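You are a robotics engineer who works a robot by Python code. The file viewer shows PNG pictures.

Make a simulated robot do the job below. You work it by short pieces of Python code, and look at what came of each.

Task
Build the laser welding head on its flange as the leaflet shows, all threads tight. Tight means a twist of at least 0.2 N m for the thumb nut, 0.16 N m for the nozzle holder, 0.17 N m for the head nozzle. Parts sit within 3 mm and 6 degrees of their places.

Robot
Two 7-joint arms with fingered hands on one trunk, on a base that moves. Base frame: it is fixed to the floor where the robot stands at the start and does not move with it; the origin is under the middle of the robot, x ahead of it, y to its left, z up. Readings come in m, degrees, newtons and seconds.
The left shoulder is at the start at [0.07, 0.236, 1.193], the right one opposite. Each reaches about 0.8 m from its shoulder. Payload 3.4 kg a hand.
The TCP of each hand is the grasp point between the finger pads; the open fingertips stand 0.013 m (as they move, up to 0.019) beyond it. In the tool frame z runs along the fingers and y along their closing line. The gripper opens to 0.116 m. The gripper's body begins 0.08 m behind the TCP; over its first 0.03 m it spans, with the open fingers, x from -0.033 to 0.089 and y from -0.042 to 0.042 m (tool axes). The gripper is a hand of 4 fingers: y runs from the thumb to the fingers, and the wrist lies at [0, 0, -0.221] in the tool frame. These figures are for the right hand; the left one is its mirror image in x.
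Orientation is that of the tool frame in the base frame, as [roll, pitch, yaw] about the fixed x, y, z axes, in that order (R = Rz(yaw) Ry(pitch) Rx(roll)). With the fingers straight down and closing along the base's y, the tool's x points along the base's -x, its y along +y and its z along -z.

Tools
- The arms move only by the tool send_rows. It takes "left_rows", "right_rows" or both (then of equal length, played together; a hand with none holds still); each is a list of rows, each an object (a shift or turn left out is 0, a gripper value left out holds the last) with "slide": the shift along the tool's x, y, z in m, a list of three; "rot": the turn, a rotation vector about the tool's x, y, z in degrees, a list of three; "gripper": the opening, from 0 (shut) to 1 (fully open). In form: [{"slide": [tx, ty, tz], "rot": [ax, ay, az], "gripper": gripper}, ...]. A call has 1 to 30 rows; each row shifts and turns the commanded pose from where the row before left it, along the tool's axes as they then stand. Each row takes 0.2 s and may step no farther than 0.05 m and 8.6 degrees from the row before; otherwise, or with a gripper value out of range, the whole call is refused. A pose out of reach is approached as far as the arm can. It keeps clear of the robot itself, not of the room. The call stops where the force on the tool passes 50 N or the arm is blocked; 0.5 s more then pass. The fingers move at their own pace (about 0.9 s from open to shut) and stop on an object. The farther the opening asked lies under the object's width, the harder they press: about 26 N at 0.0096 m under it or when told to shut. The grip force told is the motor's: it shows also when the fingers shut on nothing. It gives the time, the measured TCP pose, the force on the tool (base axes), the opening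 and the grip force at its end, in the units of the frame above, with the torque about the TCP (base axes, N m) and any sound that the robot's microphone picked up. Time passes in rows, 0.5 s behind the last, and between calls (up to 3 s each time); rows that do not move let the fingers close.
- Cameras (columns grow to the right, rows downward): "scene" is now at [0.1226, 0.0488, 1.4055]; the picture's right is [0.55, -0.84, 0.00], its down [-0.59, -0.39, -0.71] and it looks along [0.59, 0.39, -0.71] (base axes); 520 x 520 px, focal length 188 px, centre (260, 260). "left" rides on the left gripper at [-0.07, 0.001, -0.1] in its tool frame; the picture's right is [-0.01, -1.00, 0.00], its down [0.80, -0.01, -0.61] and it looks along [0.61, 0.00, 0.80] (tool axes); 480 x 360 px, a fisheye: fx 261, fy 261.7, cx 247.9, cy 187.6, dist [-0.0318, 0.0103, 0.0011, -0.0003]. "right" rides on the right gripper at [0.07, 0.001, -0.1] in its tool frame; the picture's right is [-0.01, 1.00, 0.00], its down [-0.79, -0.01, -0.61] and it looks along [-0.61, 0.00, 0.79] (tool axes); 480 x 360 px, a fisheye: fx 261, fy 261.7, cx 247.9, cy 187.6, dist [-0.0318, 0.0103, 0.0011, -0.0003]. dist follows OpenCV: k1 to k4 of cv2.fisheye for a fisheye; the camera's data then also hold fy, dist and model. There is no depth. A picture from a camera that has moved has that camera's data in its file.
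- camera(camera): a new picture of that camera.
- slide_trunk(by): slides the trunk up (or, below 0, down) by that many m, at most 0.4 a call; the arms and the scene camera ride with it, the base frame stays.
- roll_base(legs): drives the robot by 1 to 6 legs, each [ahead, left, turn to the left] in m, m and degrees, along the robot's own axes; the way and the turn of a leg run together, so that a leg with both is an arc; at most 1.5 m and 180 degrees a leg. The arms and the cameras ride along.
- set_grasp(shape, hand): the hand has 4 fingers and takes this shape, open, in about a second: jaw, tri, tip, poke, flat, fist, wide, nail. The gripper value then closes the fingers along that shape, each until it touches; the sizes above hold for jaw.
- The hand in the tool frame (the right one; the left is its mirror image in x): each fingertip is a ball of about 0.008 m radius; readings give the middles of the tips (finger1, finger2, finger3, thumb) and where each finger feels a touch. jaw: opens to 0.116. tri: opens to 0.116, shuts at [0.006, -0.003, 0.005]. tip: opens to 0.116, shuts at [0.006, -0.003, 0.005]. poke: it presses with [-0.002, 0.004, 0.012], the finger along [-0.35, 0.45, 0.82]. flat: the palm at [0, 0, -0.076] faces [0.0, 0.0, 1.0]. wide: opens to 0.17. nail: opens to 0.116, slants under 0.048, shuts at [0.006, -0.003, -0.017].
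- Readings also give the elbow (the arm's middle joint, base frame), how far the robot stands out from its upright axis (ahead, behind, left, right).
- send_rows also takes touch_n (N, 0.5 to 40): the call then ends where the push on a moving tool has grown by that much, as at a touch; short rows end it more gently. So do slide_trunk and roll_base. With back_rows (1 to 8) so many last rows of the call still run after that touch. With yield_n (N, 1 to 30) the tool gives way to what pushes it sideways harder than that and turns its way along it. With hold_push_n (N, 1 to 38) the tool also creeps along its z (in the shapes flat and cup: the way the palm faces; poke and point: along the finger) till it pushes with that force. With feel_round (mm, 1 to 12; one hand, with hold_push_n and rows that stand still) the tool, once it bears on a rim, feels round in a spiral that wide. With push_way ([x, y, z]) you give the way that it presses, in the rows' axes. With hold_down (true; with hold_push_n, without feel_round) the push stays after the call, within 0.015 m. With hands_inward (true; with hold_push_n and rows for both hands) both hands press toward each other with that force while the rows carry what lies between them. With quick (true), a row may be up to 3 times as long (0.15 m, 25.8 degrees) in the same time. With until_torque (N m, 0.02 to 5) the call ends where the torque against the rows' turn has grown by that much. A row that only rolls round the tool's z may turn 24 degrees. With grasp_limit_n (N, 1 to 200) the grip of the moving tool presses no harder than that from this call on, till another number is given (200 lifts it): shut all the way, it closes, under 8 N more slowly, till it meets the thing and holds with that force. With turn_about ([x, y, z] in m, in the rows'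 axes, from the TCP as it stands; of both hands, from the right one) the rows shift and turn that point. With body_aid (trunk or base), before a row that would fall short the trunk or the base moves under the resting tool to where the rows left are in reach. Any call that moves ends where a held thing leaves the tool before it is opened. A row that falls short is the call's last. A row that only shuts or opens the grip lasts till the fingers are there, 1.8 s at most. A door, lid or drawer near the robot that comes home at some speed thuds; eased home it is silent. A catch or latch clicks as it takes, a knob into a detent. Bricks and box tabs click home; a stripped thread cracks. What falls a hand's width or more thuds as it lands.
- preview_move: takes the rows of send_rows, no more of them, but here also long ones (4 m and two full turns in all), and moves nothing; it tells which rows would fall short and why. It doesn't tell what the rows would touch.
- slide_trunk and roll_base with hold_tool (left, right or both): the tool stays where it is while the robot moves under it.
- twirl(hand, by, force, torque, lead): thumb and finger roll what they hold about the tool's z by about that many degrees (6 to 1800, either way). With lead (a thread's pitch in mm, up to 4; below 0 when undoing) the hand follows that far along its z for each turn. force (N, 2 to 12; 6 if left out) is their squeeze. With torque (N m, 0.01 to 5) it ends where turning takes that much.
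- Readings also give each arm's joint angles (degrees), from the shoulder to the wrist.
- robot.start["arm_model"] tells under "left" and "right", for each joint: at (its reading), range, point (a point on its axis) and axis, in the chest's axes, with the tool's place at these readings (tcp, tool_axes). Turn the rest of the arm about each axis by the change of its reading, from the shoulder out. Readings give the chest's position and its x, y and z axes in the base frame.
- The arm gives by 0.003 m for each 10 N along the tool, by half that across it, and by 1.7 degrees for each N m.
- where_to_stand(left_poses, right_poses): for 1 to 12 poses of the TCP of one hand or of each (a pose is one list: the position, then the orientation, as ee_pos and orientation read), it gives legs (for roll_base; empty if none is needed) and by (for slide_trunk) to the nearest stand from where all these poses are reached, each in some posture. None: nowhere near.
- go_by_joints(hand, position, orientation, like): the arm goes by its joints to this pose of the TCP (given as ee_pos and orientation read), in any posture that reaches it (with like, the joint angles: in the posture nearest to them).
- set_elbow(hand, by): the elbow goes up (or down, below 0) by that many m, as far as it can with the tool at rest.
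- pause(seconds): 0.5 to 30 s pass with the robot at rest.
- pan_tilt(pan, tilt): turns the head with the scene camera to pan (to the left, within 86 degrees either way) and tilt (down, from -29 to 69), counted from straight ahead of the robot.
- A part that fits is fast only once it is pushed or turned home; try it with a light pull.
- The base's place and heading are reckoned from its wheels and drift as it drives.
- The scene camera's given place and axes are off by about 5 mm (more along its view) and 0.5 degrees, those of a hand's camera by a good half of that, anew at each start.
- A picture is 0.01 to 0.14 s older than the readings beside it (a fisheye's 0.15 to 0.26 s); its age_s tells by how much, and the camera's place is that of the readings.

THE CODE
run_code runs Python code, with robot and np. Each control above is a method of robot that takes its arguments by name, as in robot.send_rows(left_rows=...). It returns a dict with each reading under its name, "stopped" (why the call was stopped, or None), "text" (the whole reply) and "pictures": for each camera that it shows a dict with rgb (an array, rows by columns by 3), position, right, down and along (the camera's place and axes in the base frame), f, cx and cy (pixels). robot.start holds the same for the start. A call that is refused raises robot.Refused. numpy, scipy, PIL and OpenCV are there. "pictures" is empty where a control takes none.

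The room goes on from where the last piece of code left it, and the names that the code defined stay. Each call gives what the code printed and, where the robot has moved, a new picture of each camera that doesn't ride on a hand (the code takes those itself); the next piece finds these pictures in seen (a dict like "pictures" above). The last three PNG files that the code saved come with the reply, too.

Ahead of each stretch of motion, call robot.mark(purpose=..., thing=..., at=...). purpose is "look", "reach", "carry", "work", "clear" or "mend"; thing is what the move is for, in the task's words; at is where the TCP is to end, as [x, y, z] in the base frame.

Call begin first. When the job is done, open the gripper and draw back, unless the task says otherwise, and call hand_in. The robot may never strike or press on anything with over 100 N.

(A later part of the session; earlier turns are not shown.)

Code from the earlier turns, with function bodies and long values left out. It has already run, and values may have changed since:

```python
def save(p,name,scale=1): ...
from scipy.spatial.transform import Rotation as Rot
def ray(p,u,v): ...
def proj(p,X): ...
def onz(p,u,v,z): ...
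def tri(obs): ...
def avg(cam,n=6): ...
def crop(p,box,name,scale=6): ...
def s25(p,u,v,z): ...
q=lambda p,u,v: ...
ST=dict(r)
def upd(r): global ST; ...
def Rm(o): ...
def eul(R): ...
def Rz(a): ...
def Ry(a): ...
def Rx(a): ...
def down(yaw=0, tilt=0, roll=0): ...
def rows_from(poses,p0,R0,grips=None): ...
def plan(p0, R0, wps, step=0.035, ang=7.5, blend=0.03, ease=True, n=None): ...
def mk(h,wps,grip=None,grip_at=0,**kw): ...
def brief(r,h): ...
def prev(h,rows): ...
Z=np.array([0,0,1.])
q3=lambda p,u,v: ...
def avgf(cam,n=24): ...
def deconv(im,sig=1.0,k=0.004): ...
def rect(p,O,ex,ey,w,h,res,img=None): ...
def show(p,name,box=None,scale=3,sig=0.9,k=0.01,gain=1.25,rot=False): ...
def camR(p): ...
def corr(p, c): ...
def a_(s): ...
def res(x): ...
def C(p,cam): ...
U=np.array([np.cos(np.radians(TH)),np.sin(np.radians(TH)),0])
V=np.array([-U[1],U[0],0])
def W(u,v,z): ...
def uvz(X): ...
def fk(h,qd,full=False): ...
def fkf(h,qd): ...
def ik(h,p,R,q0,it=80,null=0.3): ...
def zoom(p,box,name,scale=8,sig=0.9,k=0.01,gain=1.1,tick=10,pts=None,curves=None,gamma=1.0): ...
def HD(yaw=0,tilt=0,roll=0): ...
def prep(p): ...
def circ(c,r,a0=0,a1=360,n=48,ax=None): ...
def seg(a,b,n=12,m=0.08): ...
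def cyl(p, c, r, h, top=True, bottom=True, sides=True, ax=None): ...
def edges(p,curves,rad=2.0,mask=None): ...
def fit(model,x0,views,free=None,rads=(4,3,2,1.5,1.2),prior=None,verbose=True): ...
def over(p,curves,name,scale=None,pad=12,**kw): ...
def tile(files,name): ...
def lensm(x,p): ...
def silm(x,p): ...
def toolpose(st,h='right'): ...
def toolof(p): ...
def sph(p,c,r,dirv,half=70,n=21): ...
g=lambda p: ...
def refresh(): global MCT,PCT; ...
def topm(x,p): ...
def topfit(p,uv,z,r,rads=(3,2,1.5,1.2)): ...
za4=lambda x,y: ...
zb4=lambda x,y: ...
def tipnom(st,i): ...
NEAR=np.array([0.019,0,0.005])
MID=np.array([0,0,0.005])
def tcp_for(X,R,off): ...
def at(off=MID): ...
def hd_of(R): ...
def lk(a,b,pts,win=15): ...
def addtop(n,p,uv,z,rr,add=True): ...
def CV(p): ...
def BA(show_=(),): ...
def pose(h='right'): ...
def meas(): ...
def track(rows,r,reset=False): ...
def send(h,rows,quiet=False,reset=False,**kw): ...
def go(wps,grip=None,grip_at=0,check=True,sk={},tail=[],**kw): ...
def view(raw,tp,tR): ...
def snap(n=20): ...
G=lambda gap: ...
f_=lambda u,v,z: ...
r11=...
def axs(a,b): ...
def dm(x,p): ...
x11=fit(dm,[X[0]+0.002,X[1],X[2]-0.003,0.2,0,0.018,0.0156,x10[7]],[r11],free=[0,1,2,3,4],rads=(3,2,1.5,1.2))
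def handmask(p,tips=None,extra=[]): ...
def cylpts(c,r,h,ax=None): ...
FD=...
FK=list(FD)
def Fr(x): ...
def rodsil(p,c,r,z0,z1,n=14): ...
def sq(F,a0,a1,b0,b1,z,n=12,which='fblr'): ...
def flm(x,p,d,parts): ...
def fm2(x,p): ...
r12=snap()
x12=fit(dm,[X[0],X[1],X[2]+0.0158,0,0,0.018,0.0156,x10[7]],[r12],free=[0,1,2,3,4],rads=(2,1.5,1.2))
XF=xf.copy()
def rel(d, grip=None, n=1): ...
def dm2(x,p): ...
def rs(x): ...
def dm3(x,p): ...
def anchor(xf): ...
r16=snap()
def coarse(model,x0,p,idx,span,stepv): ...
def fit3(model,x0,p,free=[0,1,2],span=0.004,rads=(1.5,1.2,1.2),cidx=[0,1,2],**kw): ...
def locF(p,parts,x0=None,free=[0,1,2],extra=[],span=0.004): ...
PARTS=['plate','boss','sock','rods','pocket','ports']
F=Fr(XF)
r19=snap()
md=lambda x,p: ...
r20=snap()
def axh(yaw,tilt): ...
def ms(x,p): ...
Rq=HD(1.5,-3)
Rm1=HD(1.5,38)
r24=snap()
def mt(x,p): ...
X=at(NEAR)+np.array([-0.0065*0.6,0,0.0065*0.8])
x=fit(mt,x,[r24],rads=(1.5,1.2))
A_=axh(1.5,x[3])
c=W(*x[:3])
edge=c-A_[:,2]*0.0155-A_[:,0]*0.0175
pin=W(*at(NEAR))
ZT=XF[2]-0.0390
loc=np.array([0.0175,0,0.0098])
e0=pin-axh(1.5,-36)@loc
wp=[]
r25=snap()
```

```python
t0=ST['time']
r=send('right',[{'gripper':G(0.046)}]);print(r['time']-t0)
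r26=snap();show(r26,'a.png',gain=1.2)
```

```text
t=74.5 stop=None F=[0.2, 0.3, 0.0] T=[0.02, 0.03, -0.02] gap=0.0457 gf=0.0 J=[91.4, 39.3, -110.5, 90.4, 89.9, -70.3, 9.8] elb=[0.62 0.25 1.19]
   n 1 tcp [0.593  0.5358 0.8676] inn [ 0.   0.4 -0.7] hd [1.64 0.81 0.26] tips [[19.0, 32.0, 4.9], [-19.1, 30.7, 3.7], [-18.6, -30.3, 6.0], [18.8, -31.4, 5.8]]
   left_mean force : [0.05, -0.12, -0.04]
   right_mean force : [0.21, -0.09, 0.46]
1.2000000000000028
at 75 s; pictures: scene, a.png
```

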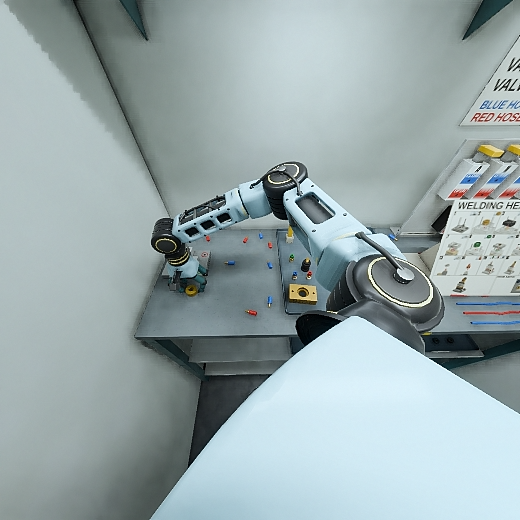

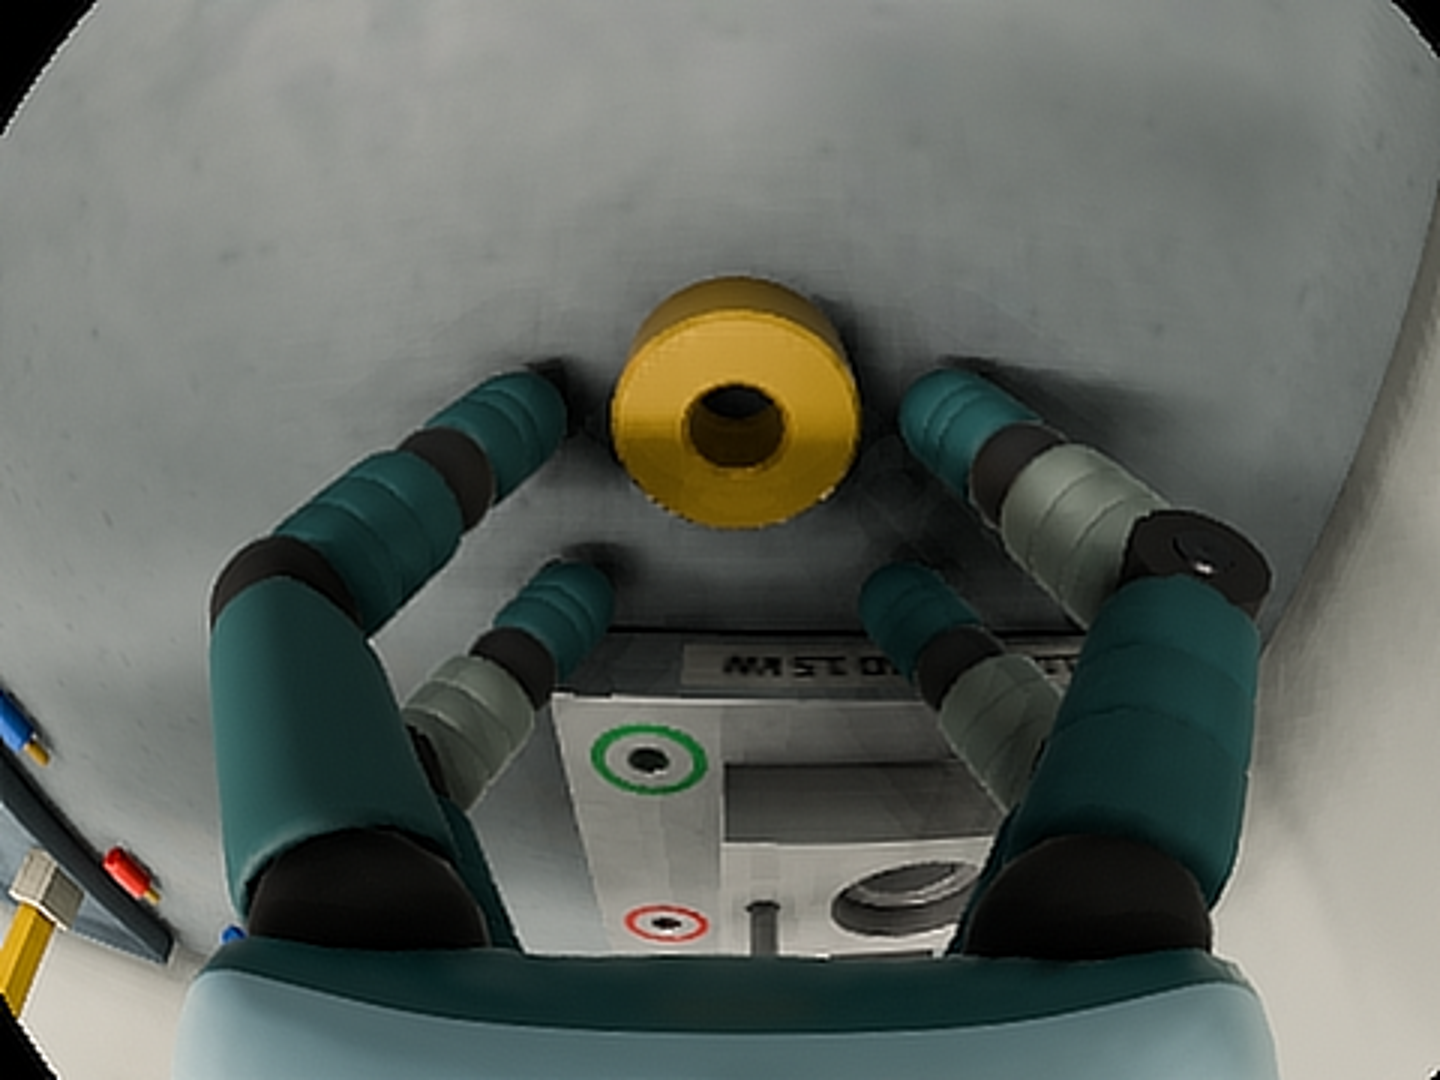

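```python
p2=snap(6);print(np.abs(p2['f32']-r26['f32']).mean(),p2['age_s'],r26['age_s'])
def dmod(x,p): # chamfered ring: top flat edge, silhouette, hole
    c=W(*x[:3]);return [circ(c-Z*0.0008,x[3],*(lambda a:(a+95,a+265))(np.degrees(np.arctan2((p['position']-c)@V,(p['position']-c)@U))),25)]+cyl(p,c-Z*0.0008,x[3],x[4]-0.0016,top=False)
p2['mask']=handmask(p2)
xd=fit3(dmod,[*(at(NEAR)[:2]),ZT+0.016,0.018,0.016],p2,free=[0,1,2]);print(xd,at(NEAR),ZT)
over(p2,dmod(xd,p2),'a.png')
xf=locF(p2,PARTS,span=0.003);print(xf)
over(p2,flm(xf,p2,FD,PARTS),'b.png')
```

```text
0.3145706 0.193 0.193
  med|res| 0.14 n 60 / 63
[0.57281089 0.53614979 0.86898928 0.018      0.016     ] [0.57405594 0.53530882 0.86229064] 0.852399097015524
  med|res| 0.22 n 108 / 372
[ 0.67315436  0.57610081  0.89110117 -0.53      ]
at 75 s; pictures: a.png, b.png
```

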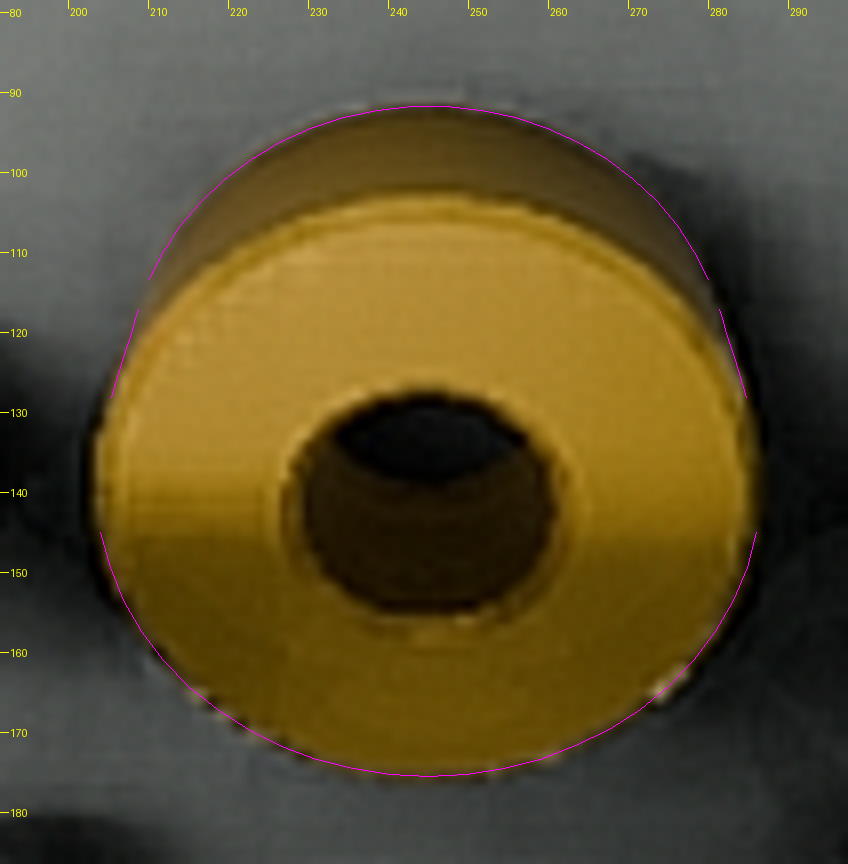

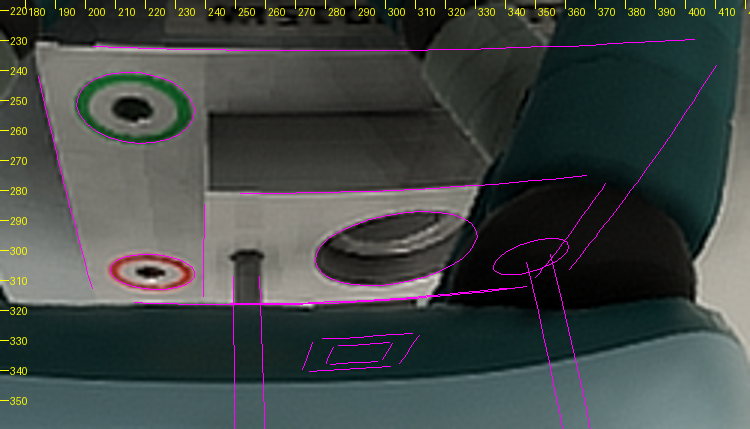

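```python
def wait_grip(fmin,tmax=4.0):
    t0=ST['time']
    while ST['right_gripper_force']<fmin and ST['time']-t0<tmax: upd(robot.pause(seconds=0.5))
    print('  grip',ST['right_gripper_force'],'gap',ST['right_finger_gap'],'t',round(ST['time']-t0,1),'tips',(np.array(ST['right_fingertips'])*1e3).round(1).tolist(),'touch',ST.get('right_touch'),'F',ST['right_force'])
Rg=HD(1.5,9)
r=go([(tcp_for(W(xd[0],xd[1],0.8659),Rg,NEAR),Rg)],ang=4,tail=[{'gripper':0.0}],sk=dict(grasp_limit_n=15))
wait_grip(13)
r27=snap();show(r27,'a.png',gain=1.2)
```

```text
t=77.2 stop=None F=[0.3, 0.1, 0.9] T=[0.04, 0.0, -0.05] gap=0.0268 gf=0.1 J=[93.8, 37.6, -112.9, 95.5, 81.9, -72.0, 18.9] elb=[0.61 0.26 1.2 ]
   n 5 tcp [0.5908 0.5367 0.8737] inn [ 0.1  1.1 -1.3] hd [ 1.55  9.   -0.03] tips [[18.5, 25.0, 4.5], [-19.5, 14.7, 4.2], [-18.8, -9.0, 5.2], [19.4, -24.9, 4.7]]
  grip 15.4 gap 0.0195 t 1.6 tips [[19.0, 23.2, 4.0], [-18.5, 5.5, 4.3], [-18.9, -4.3, 3.3], [18.2, -21.7, 3.6]] touch [[0.0182, 0.018, 0.0032], None, None, [0.0192, -0.0162, 0.0039]] F [-0.4, -0.3, 0.0]
at 79 s; pictures: scene, a.png
```

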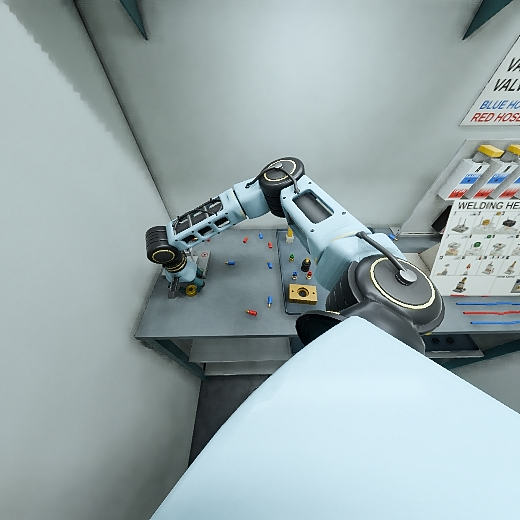

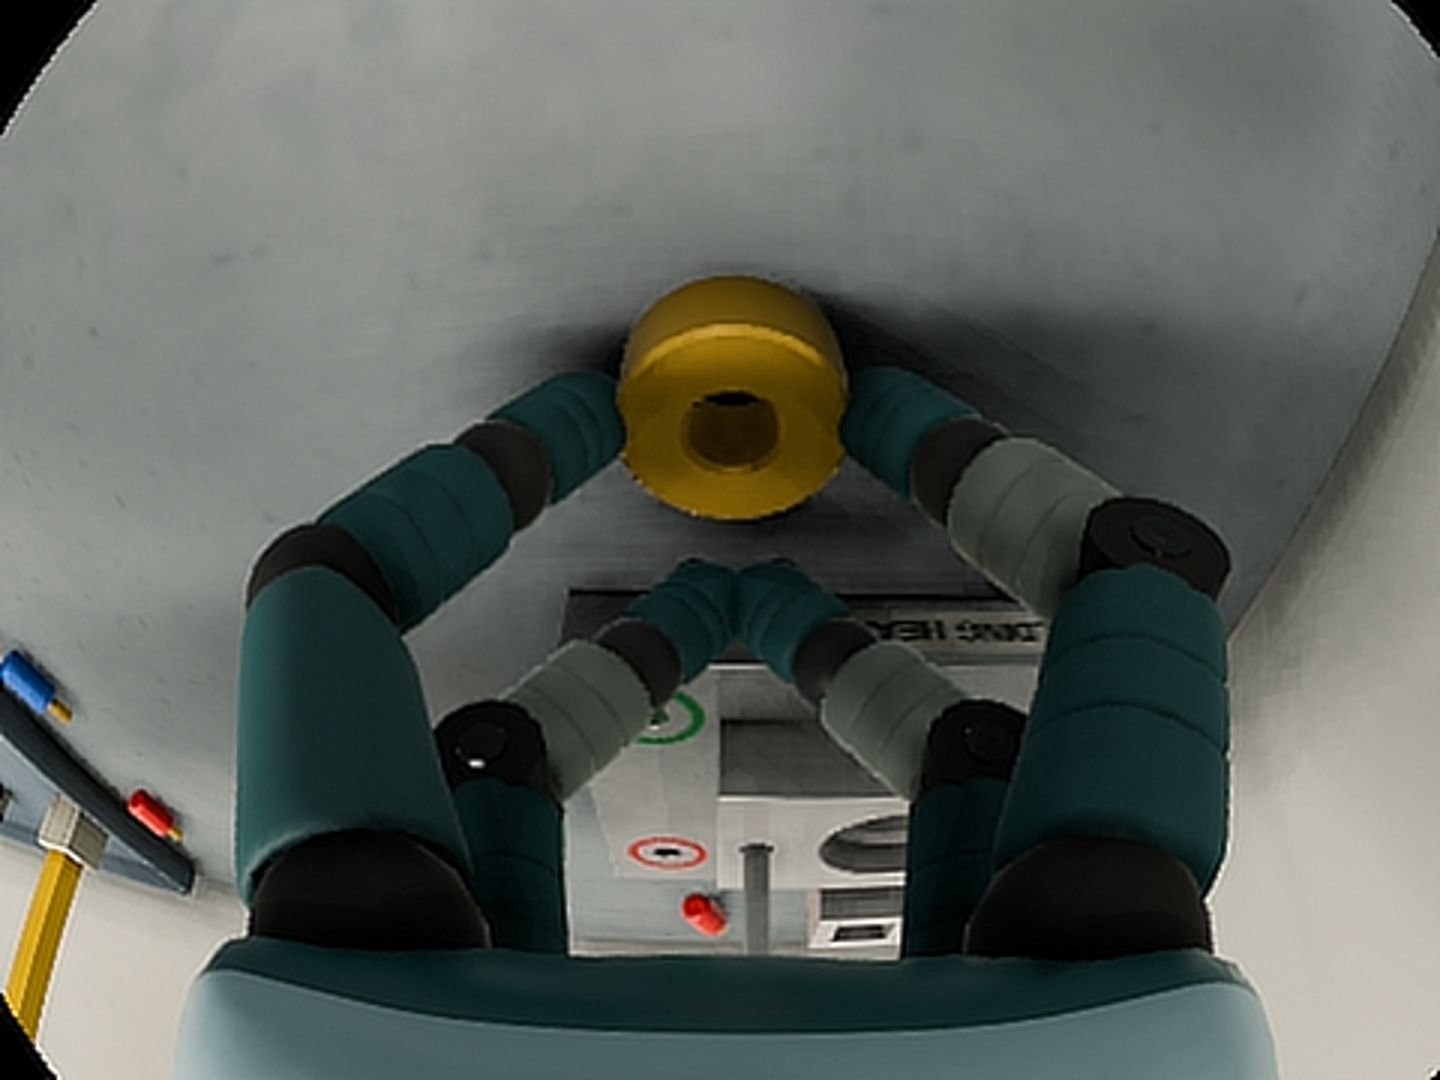

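```python
r=send('right',[{'gripper':G(0.025)},{},{}])
wait_grip(10,1.0)
r28=snap();show(r28,'a.png',gain=1.2)
```

```text
t=80.0 stop=None F=[0.6, -0.7, -0.9] T=[0.01, 0.01, 0.0] gap=0.0239 gf=0.2 J=[93.8, 37.6, -112.9, 95.5, 81.9, -72.0, 18.9] elb=[0.61 0.26 1.2 ]
   n 3 tcp [0.5908 0.5367 0.8737] inn [ 0.1  0.9 -1.2] hd [ 1.55  9.   -0.03] tips [[18.6, 24.2, 5.4], [-19.0, 7.7, 4.7], [-18.6, -7.4, 5.8], [18.7, -25.2, 3.5]]
   left_mean force : [0.22, -0.16, -0.17]
   right_mean force : [0.23, -0.19, -0.14]
  grip 0.1 gap 0.0239 t 1.0 tips [[18.6, 24.2, 5.4], [-19.0, 7.7, 4.7], [-18.6, -7.4, 5.8], [18.7, -25.2, 3.5]] touch None F [-0.5, 0.1, 0.4]
at 81 s; pictures: scene, a.png
```

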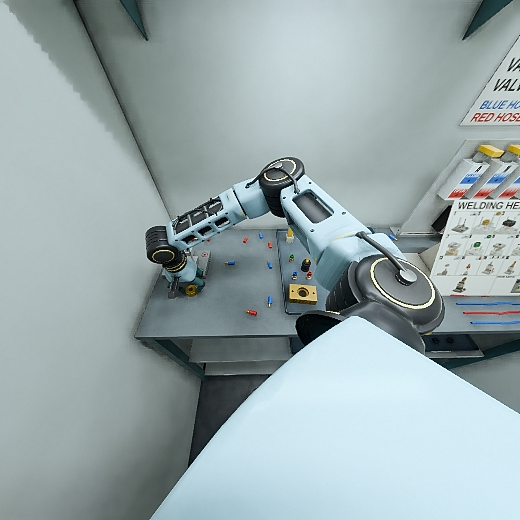

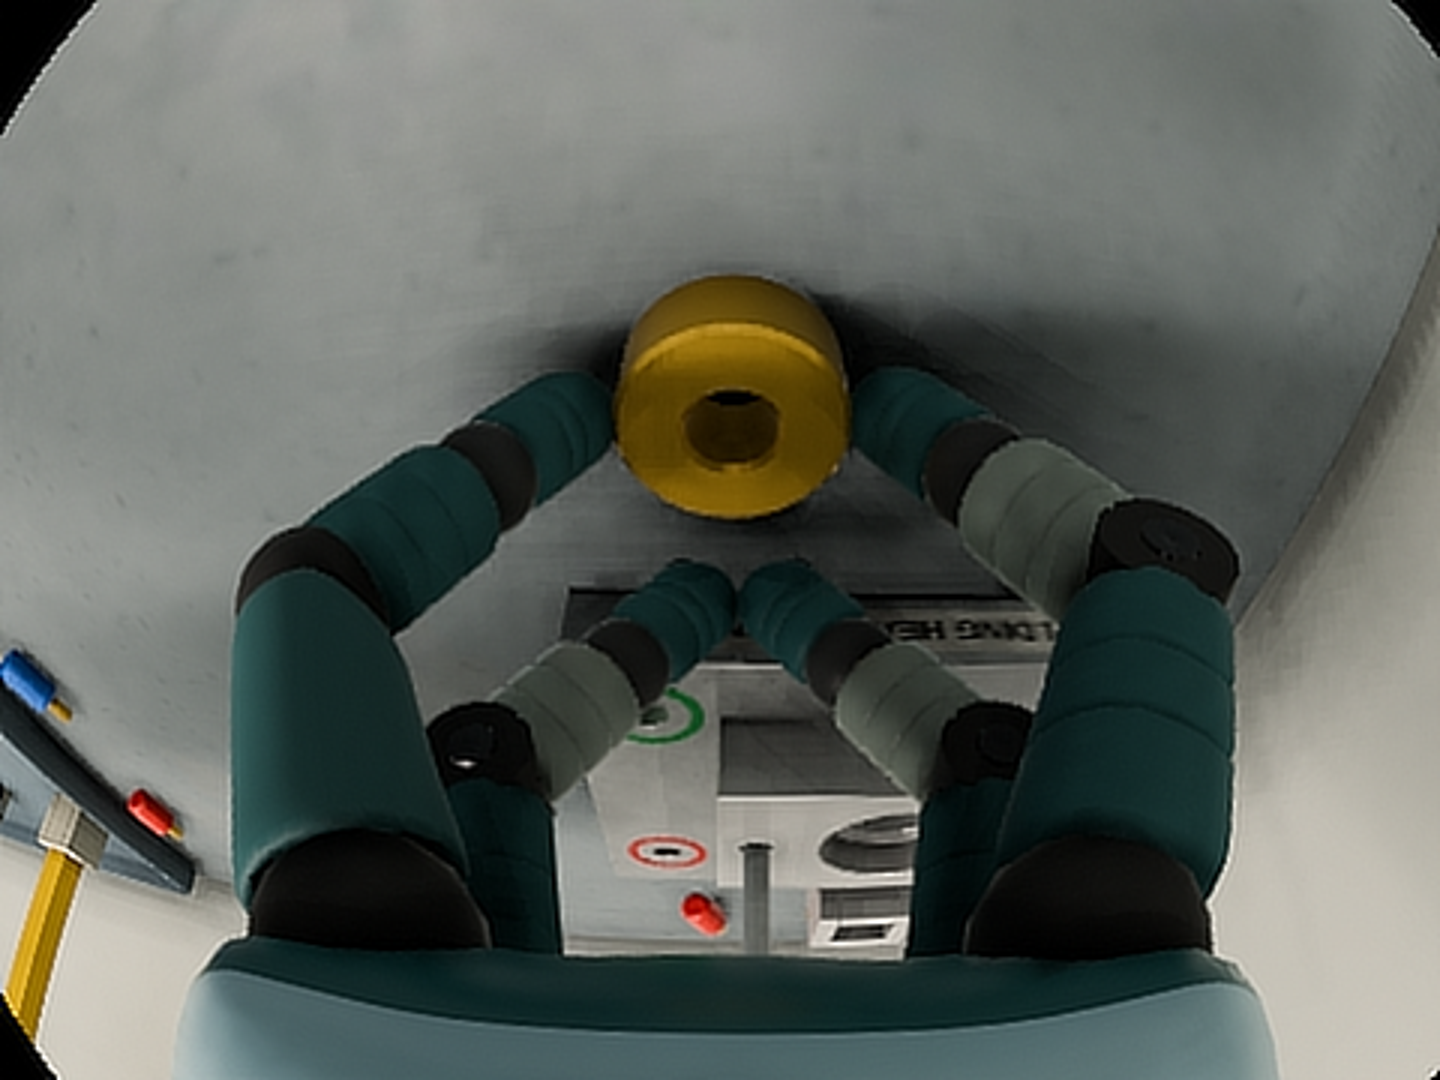

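```python
r=upd(robot.set_grasp(shape='jaw',hand='right'))
Rg=HD(1.5,0)
r=go([(tcp_for(W(xd[0],xd[1],0.8657),Rg,MID),Rg)],step=0.008,ang=4,grip=G(0.036),tail=[{},{}])
r29=snap();r29['mask']=handmask(r29)
xd=fit3(dmod,xd,r29,free=[0,1,2]);print(xd,at(MID))
show(r29,'a.png',gain=1.2)
```

```text
t=83.8 stop=None F=[-0.6, 0.6, -0.2] T=[0.0, 0.01, -0.02] gap=0.0325 gf=0.0 J=[91.3, 38.8, -109.7, 93.1, 89.5, -71.1, 13.3] elb=[0.62 0.25 1.19]
   n 6 tcp [0.5729 0.5363 0.8706] inn [ 0.8  0.8 -1.1] hd [ 1.27  0.37 -0.02] tips [[19.8, 21.1, 2.6], [-19.7, 19.4, 3.3], [-19.3, -19.3, 2.7], [18.6, -22.0, 4.4]]
   left_mean force : [-0.27, 0.11, -0.14]
   right_mean force : [-0.06, 0.01, 0.08]
  med|res| 0.18 n 33 / 63
[0.57215502 0.53602721 0.87036372 0.018      0.016     ] [0.57294537 0.53625002 0.86555306]
at 84 s; pictures: scene, a.png
```

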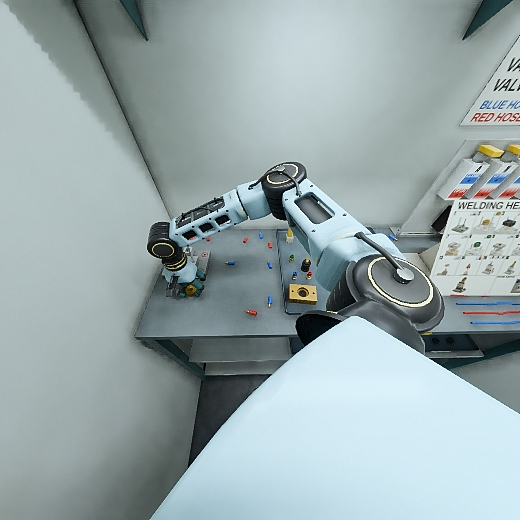

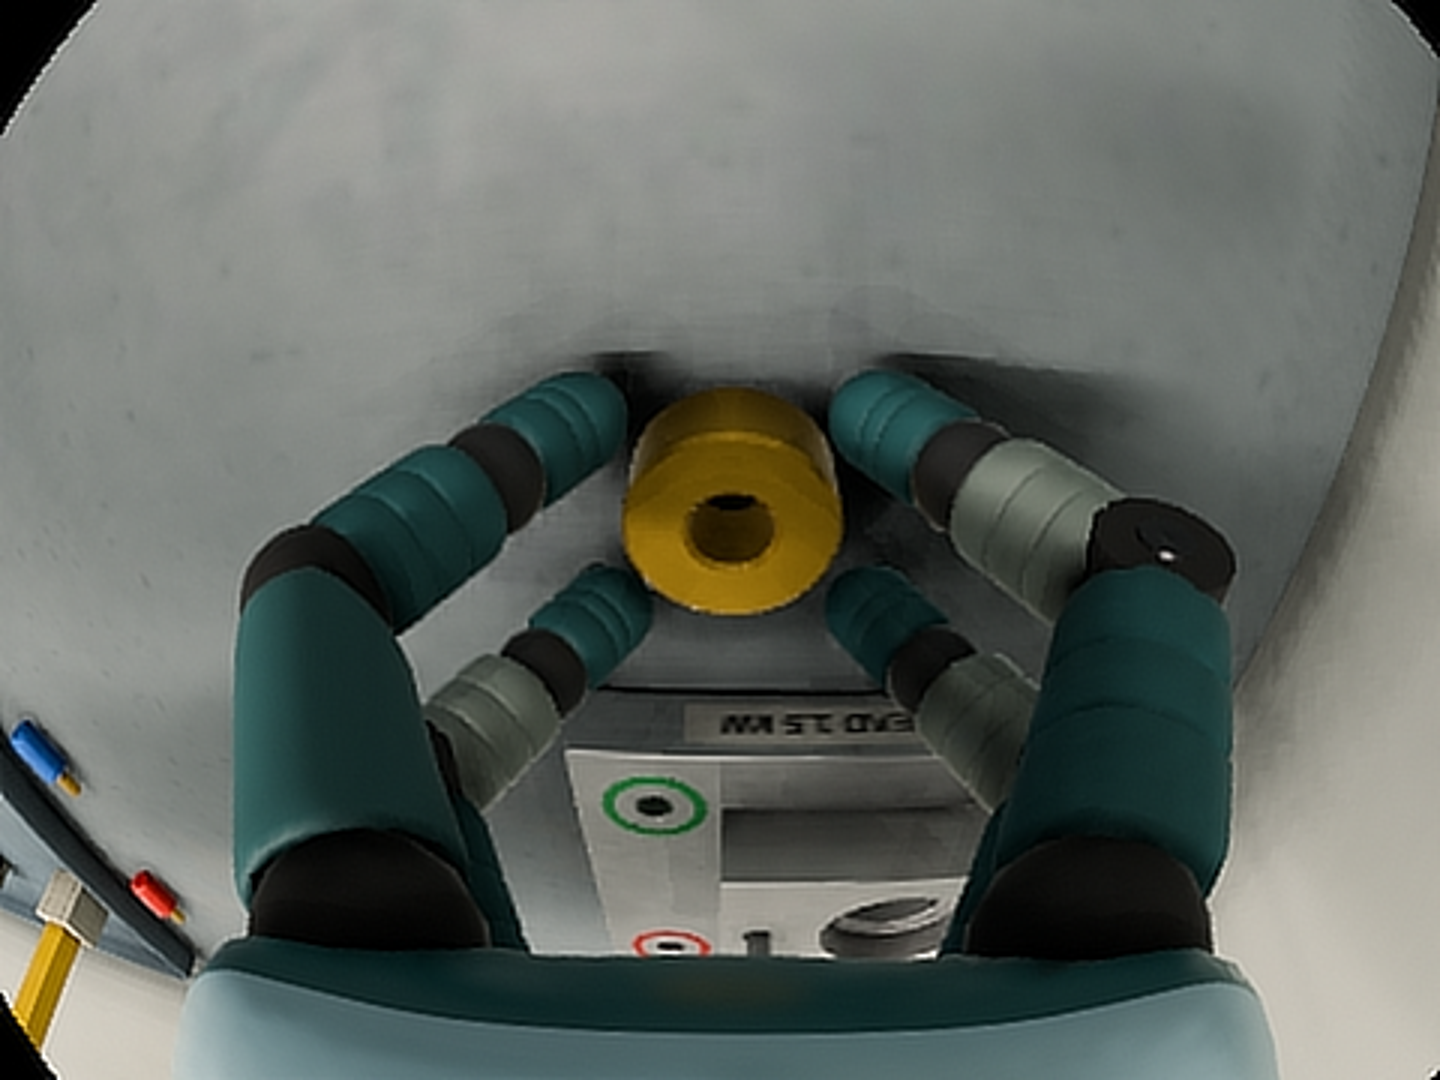

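```python
r=send('right',[{'gripper':0.0}],grasp_limit_n=15)
wait_grip(13)
upd(robot.pause(seconds=0.5))
r30=snap();r30['mask']=handmask(r30,tips=np.array(ST['right_fingertips'])[[0,3]])
def dtop(x,p):
    c=W(*x[:3]);A_=axs(x[3],x[4]);return [circ(c,0.0171,ax=A_),circ(c,0.0081,ax=A_)]+cyl(p,c-A_[:,2]*0.0008,0.018,0.0144,top='far',ax=A_)
x30=fit3(dtop,[*xd[:3],0,0],r30,free=[0,1,2]);print(x30,at(MID))
show(r30,'a.png',gain=1.2);over(r30,dtop(x30,r30),'b.png')
```

```text
t=85.3 stop=None F=[-0.1, 0.3, -0.1] T=[-0.03, 0.02, 0.0] gap=0.0136 gf=10.4 J=[91.2, 38.8, -109.7, 93.2, 89.5, -71.1, 13.4] elb=[0.61 0.25 1.19]
   n 1 tcp [0.5729 0.5363 0.8706] inn [ 0.7  0.6 -1.5] hd [ 1.27  0.37 -0.02] tips [[19.6, 11.6, 3.5], [-18.6, 13.2, 3.4], [-19.8, -14.0, 3.5], [20.5, -10.8, 3.1]]
   left_mean force : [-0.26, -0.25, 0.21]
   right_mean force : [-0.05, 0.26, 0.31]
   right_touch : [[0.0147, 0.0097, 0.0024], [-0.0141, 0.0112, 0.0042], [-0.0138, -0.0114, 0.0038], [0.0148, -0.0079, 0.0029]]
  grip 13.3 gap 0.0126 t 4.1 tips [[19.6, 11.6, 3.5], [-18.9, 13.0, 4.4], [-19.8, -14.0, 3.5], [18.9, -11.6, 4.0]] touch [[0.0137, 0.0104, 0.0037], [-0.0143, 0.0098, 0.004], [-0.014, -0.0124, 0.0036], [0.0148, -0.0078, 0.0041]] F [0.2, -1.0, -0.7]
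  med|res| 0.22 n 76 / 159
[0.57394562 0.53598483 0.86892442 0.         0.        ] [0.57294537 0.53625002 0.86555306]
at 90 s; pictures: scene, a.png, b.png
```

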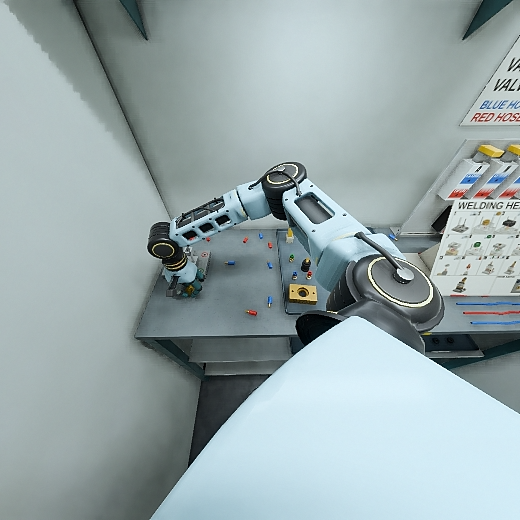

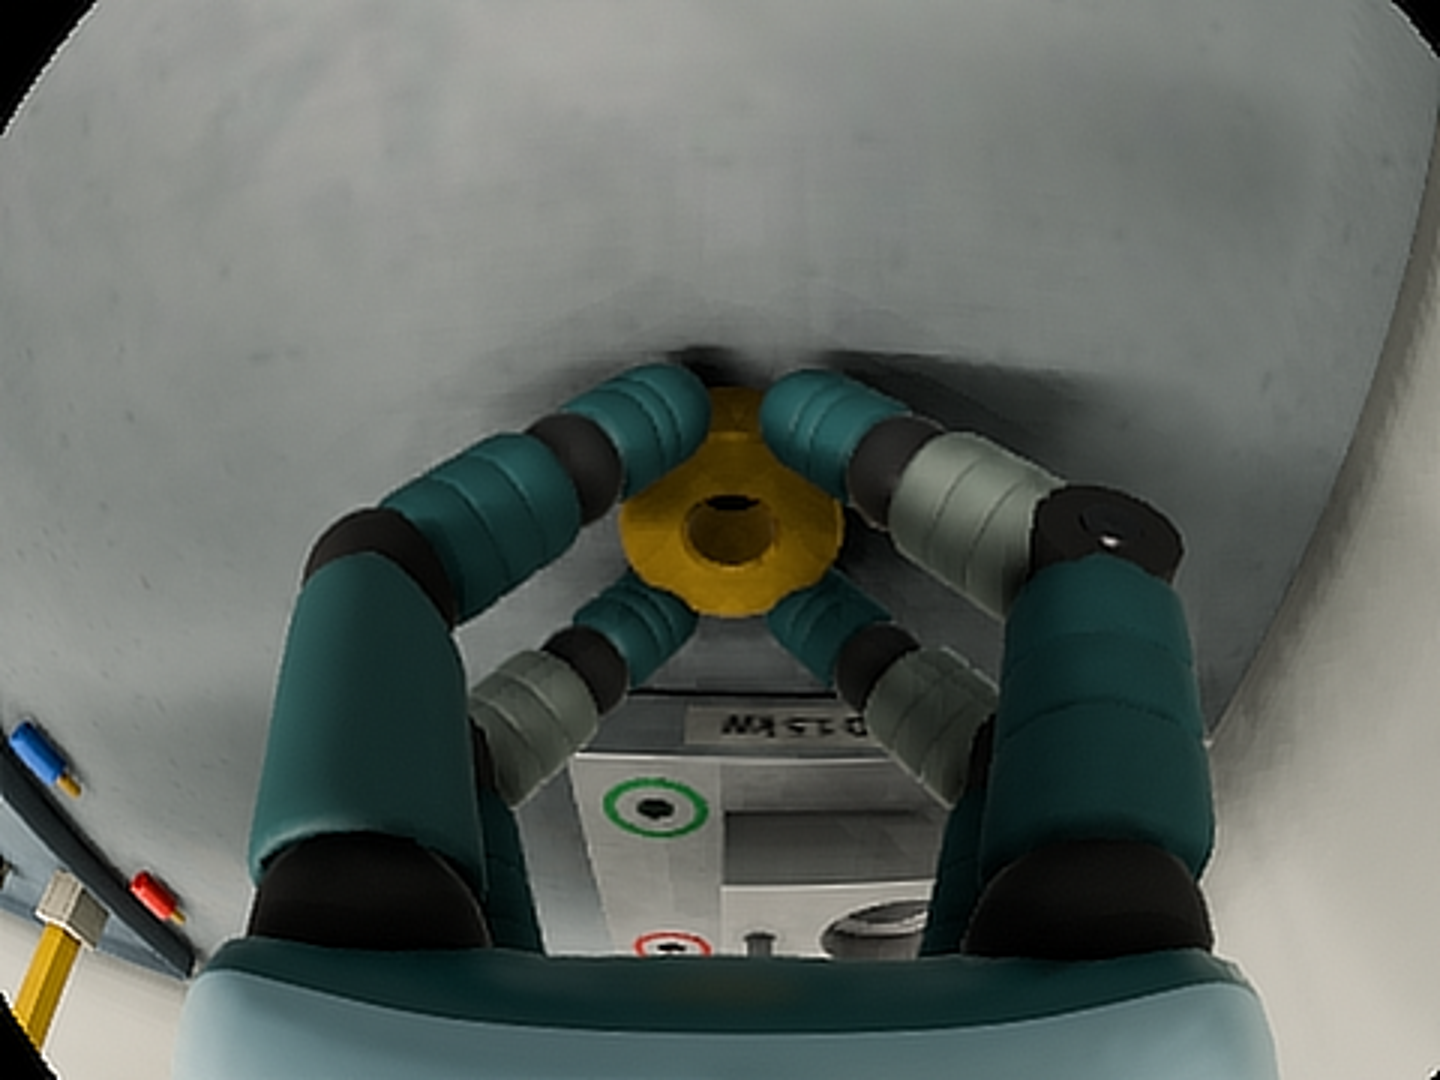

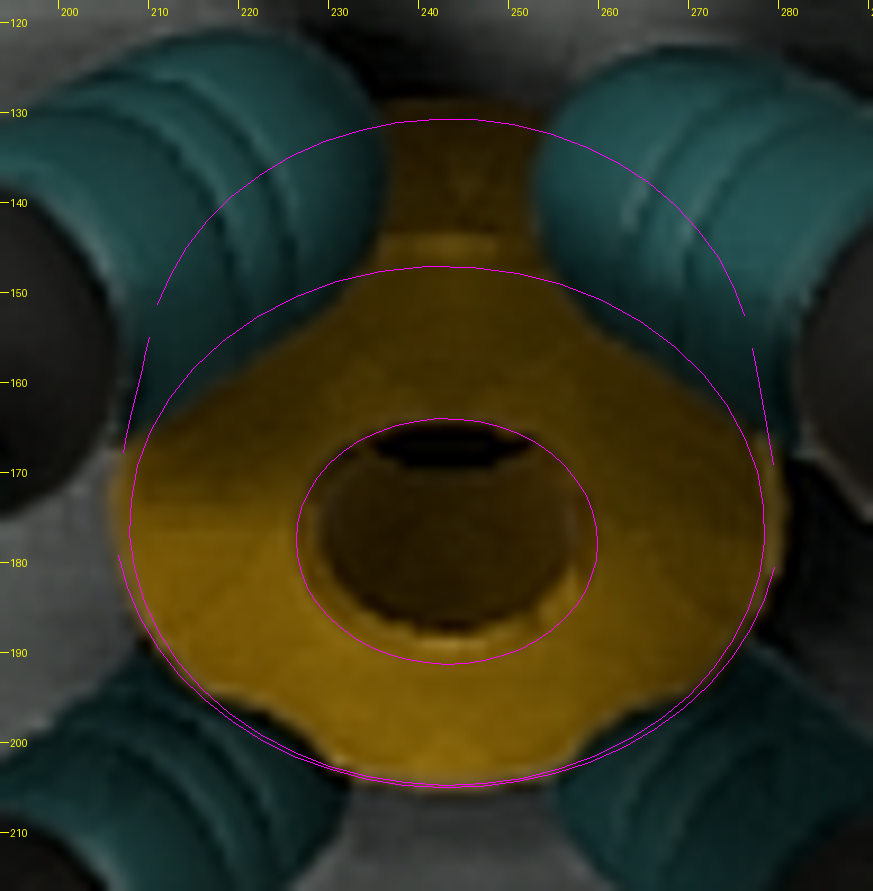

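```python
YF=90+XF[3];RV=HD(YF,0)
robot.mark(purpose='carry',thing='brass disc',at=F(0,0,0.026).round(3).tolist())
wp=[(W(0.573,0.536,0.91),HD(8)),(W(0.60,0.55,1.02),HD(60)),(F(-0.015,-0.002,0.142),HD(88)),(F(0,0,0.136),RV),(F(0,0,0.05),RV)]
r=go(wp,step=0.025,ang=7.5,blend=0.012,tail=[{},{}])
r31=snap();show(r31,'a.png',gain=1.2)
```

```text
t=94.6 stop=None F=[-1.0, 0.9, -1.2] T=[-0.02, -0.01, 0.0] gap=0.0126 gf=14.9 J=[92.2, 32.3, -100.6, 64.7, 95.7, -82.4, -97.5] elb=[0.6  0.28 1.2 ]
   n 20 tcp [0.6735 0.5762 0.9407] inn [ 0.6  0.1 -1.6] hd [ 8.952e+01 -8.000e-02 -1.000e-02] tips [[18.8, 11.6, 3.3], [-19.2, 11.6, 2.5], [-19.3, -13.9, 3.2], [19.1, -11.0, 3.8]]
   left_mean force : [0.1, 0.09, 0.0]
   right_mean force : [-0.06, 0.2, -1.66]
   right_touch : [[0.0145, 0.0084, 0.0026], [-0.0141, 0.0101, 0.0036], [-0.0139, -0.0113, 0.0027], [0.0151, -0.008, 0.0042]]
at 95 s; pictures: scene, a.png
```

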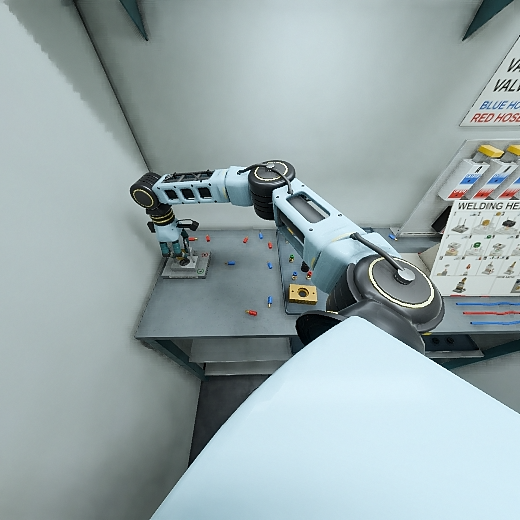

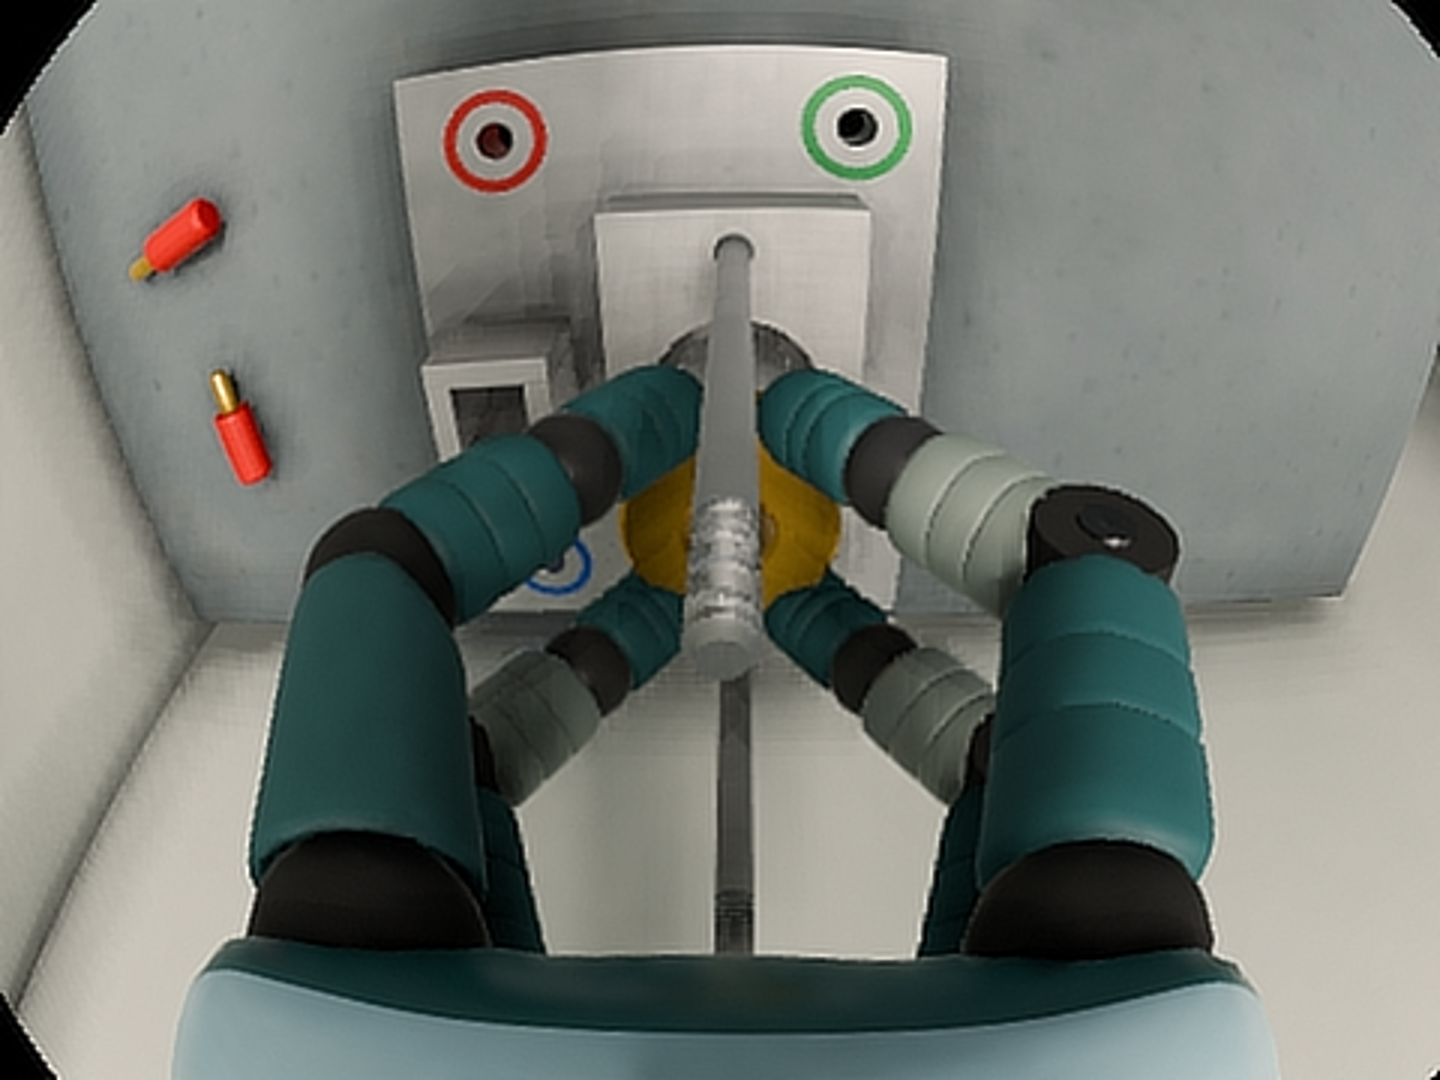

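```python
def rodmask(p,x,both=False):
    F_=Fr(x);o=[]
    for s in ((-1,1) if both else (-1,)): o.append(cylpts(F_(0,s*0.033,0.108),0.0034,0.104))
    return o
tp,tR=pose()
vs=[r31,r11,r12,r16,r20,p2,r19]
held={id(r31):[cylpts(tp+tR@np.array([0,0,0.0005]),0.019,0.017)],id(r11):[cylpts(W(*x11[:3]),0.019,0.017)],id(r12):[cylpts(W(*x12[:3]),0.019,0.017)],id(r16):[cylpts(F(-0.045,0,0.004),0.02,0.017,axs(np.radians(-48),0))],id(r19):[cylpts(F(-0.045,0,0.004),0.02,0.017,axs(np.radians(-48),0))],id(r20):[cylpts(F(-0.066,-0.021,-0.021),0.02,0.017,axh(1.5,-90))],id(p2):[]}
xs_=[]
for p in vs:
    xs_.append(locF(p,PARTS,extra=held[id(p)],span=0.003)[:3])
print(np.round(xs_,4))
nv=len(vs)
def fm3(x,p):
    i=[id(v) for v in vs].index(id(p));d=dict(zip(FK,x[4+3*nv:]))
    cs=flm(np.r_[x[4+3*i:7+3*i],x[0]],p,d,PARTS)
    M=camR(p);N=M@Rot.from_rotvec(-np.radians(x[1:4])).as_matrix()@M.T
    return [(c-p['position'])@N.T+p['position'] for c in cs]
x0=np.r_[XF[3],0,0,0,np.ravel(xs_),[FD[k] for k in FK]]
pri=lambda y:np.r_[(y[4+3*nv:]-x0[4+3*nv:])/0.001*0.5,y[1:4]/0.15*2,(y[4+3*nv+FK.index('rod')]-0.033)/0.0001*3,(y[4+3*nv+FK.index('bv')]-0.042)/0.0002*2]
x=fit(fm3,x0,vs,rads=(1.5,1.2,1.2),prior=pri)
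print(x[:4].round(3),x[4:4+3*nv].reshape(-1,3).round(4),dict(zip(FK,(x[4+3*nv:]*1e3).round(2).tolist())))
over(r31,fm3(x,r31),'a.png',scale=4);over(r16,fm3(x,r16),'b.png',scale=4)
```

```text
med|res| 0.22 n 176 / 372
  med|res| 0.14 n 80 / 372
  med|res| 0.15 n 87 / 372
  med|res| 0.23 n 108 / 372
  med|res| 0.22 n 124 / 372
  med|res| 0.22 n 108 / 372
  med|res| 0.22 n 59 / 372
[[0.6735 0.5764 0.8907]
 [0.6727 0.5754 0.8915]
 [0.6733 0.5761 0.8914]
 [0.674  0.5766 0.8916]
 [0.6737 0.5764 0.8922]
 [0.6732 0.5761 0.8911]
 [0.6731 0.5753 0.89  ]]
  med|res| 0.15 n 753 / 2604
[-0.536  0.011  0.084 -0.002] [[0.6733 0.5762 0.8912]
 [0.6727 0.5757 0.8916]
 [0.6734 0.5764 0.8914]
 [0.6741 0.5767 0.8913]
 [0.6737 0.5767 0.8921]
 [0.6727 0.5765 0.8914]
 [0.6732 0.5756 0.89  ]] {'pf': -45.16, 'pb': 74.52, 'pw': 74.78, 'pz': -19.98, 'bu': 26.97, 'bv': 41.99, 'rod': 33.0, 'rr': 2.79, 'su': 51.99, 'so': 14.0, 'si': 8.02, 'sz': 5.85, 'pr': 18.37, 'gu': -26.04, 'gv': -56.86, 'ru': 51.89, 'rv': -56.86, 'ring': 11.79}
at 95 s; pictures: a.png, b.png
```

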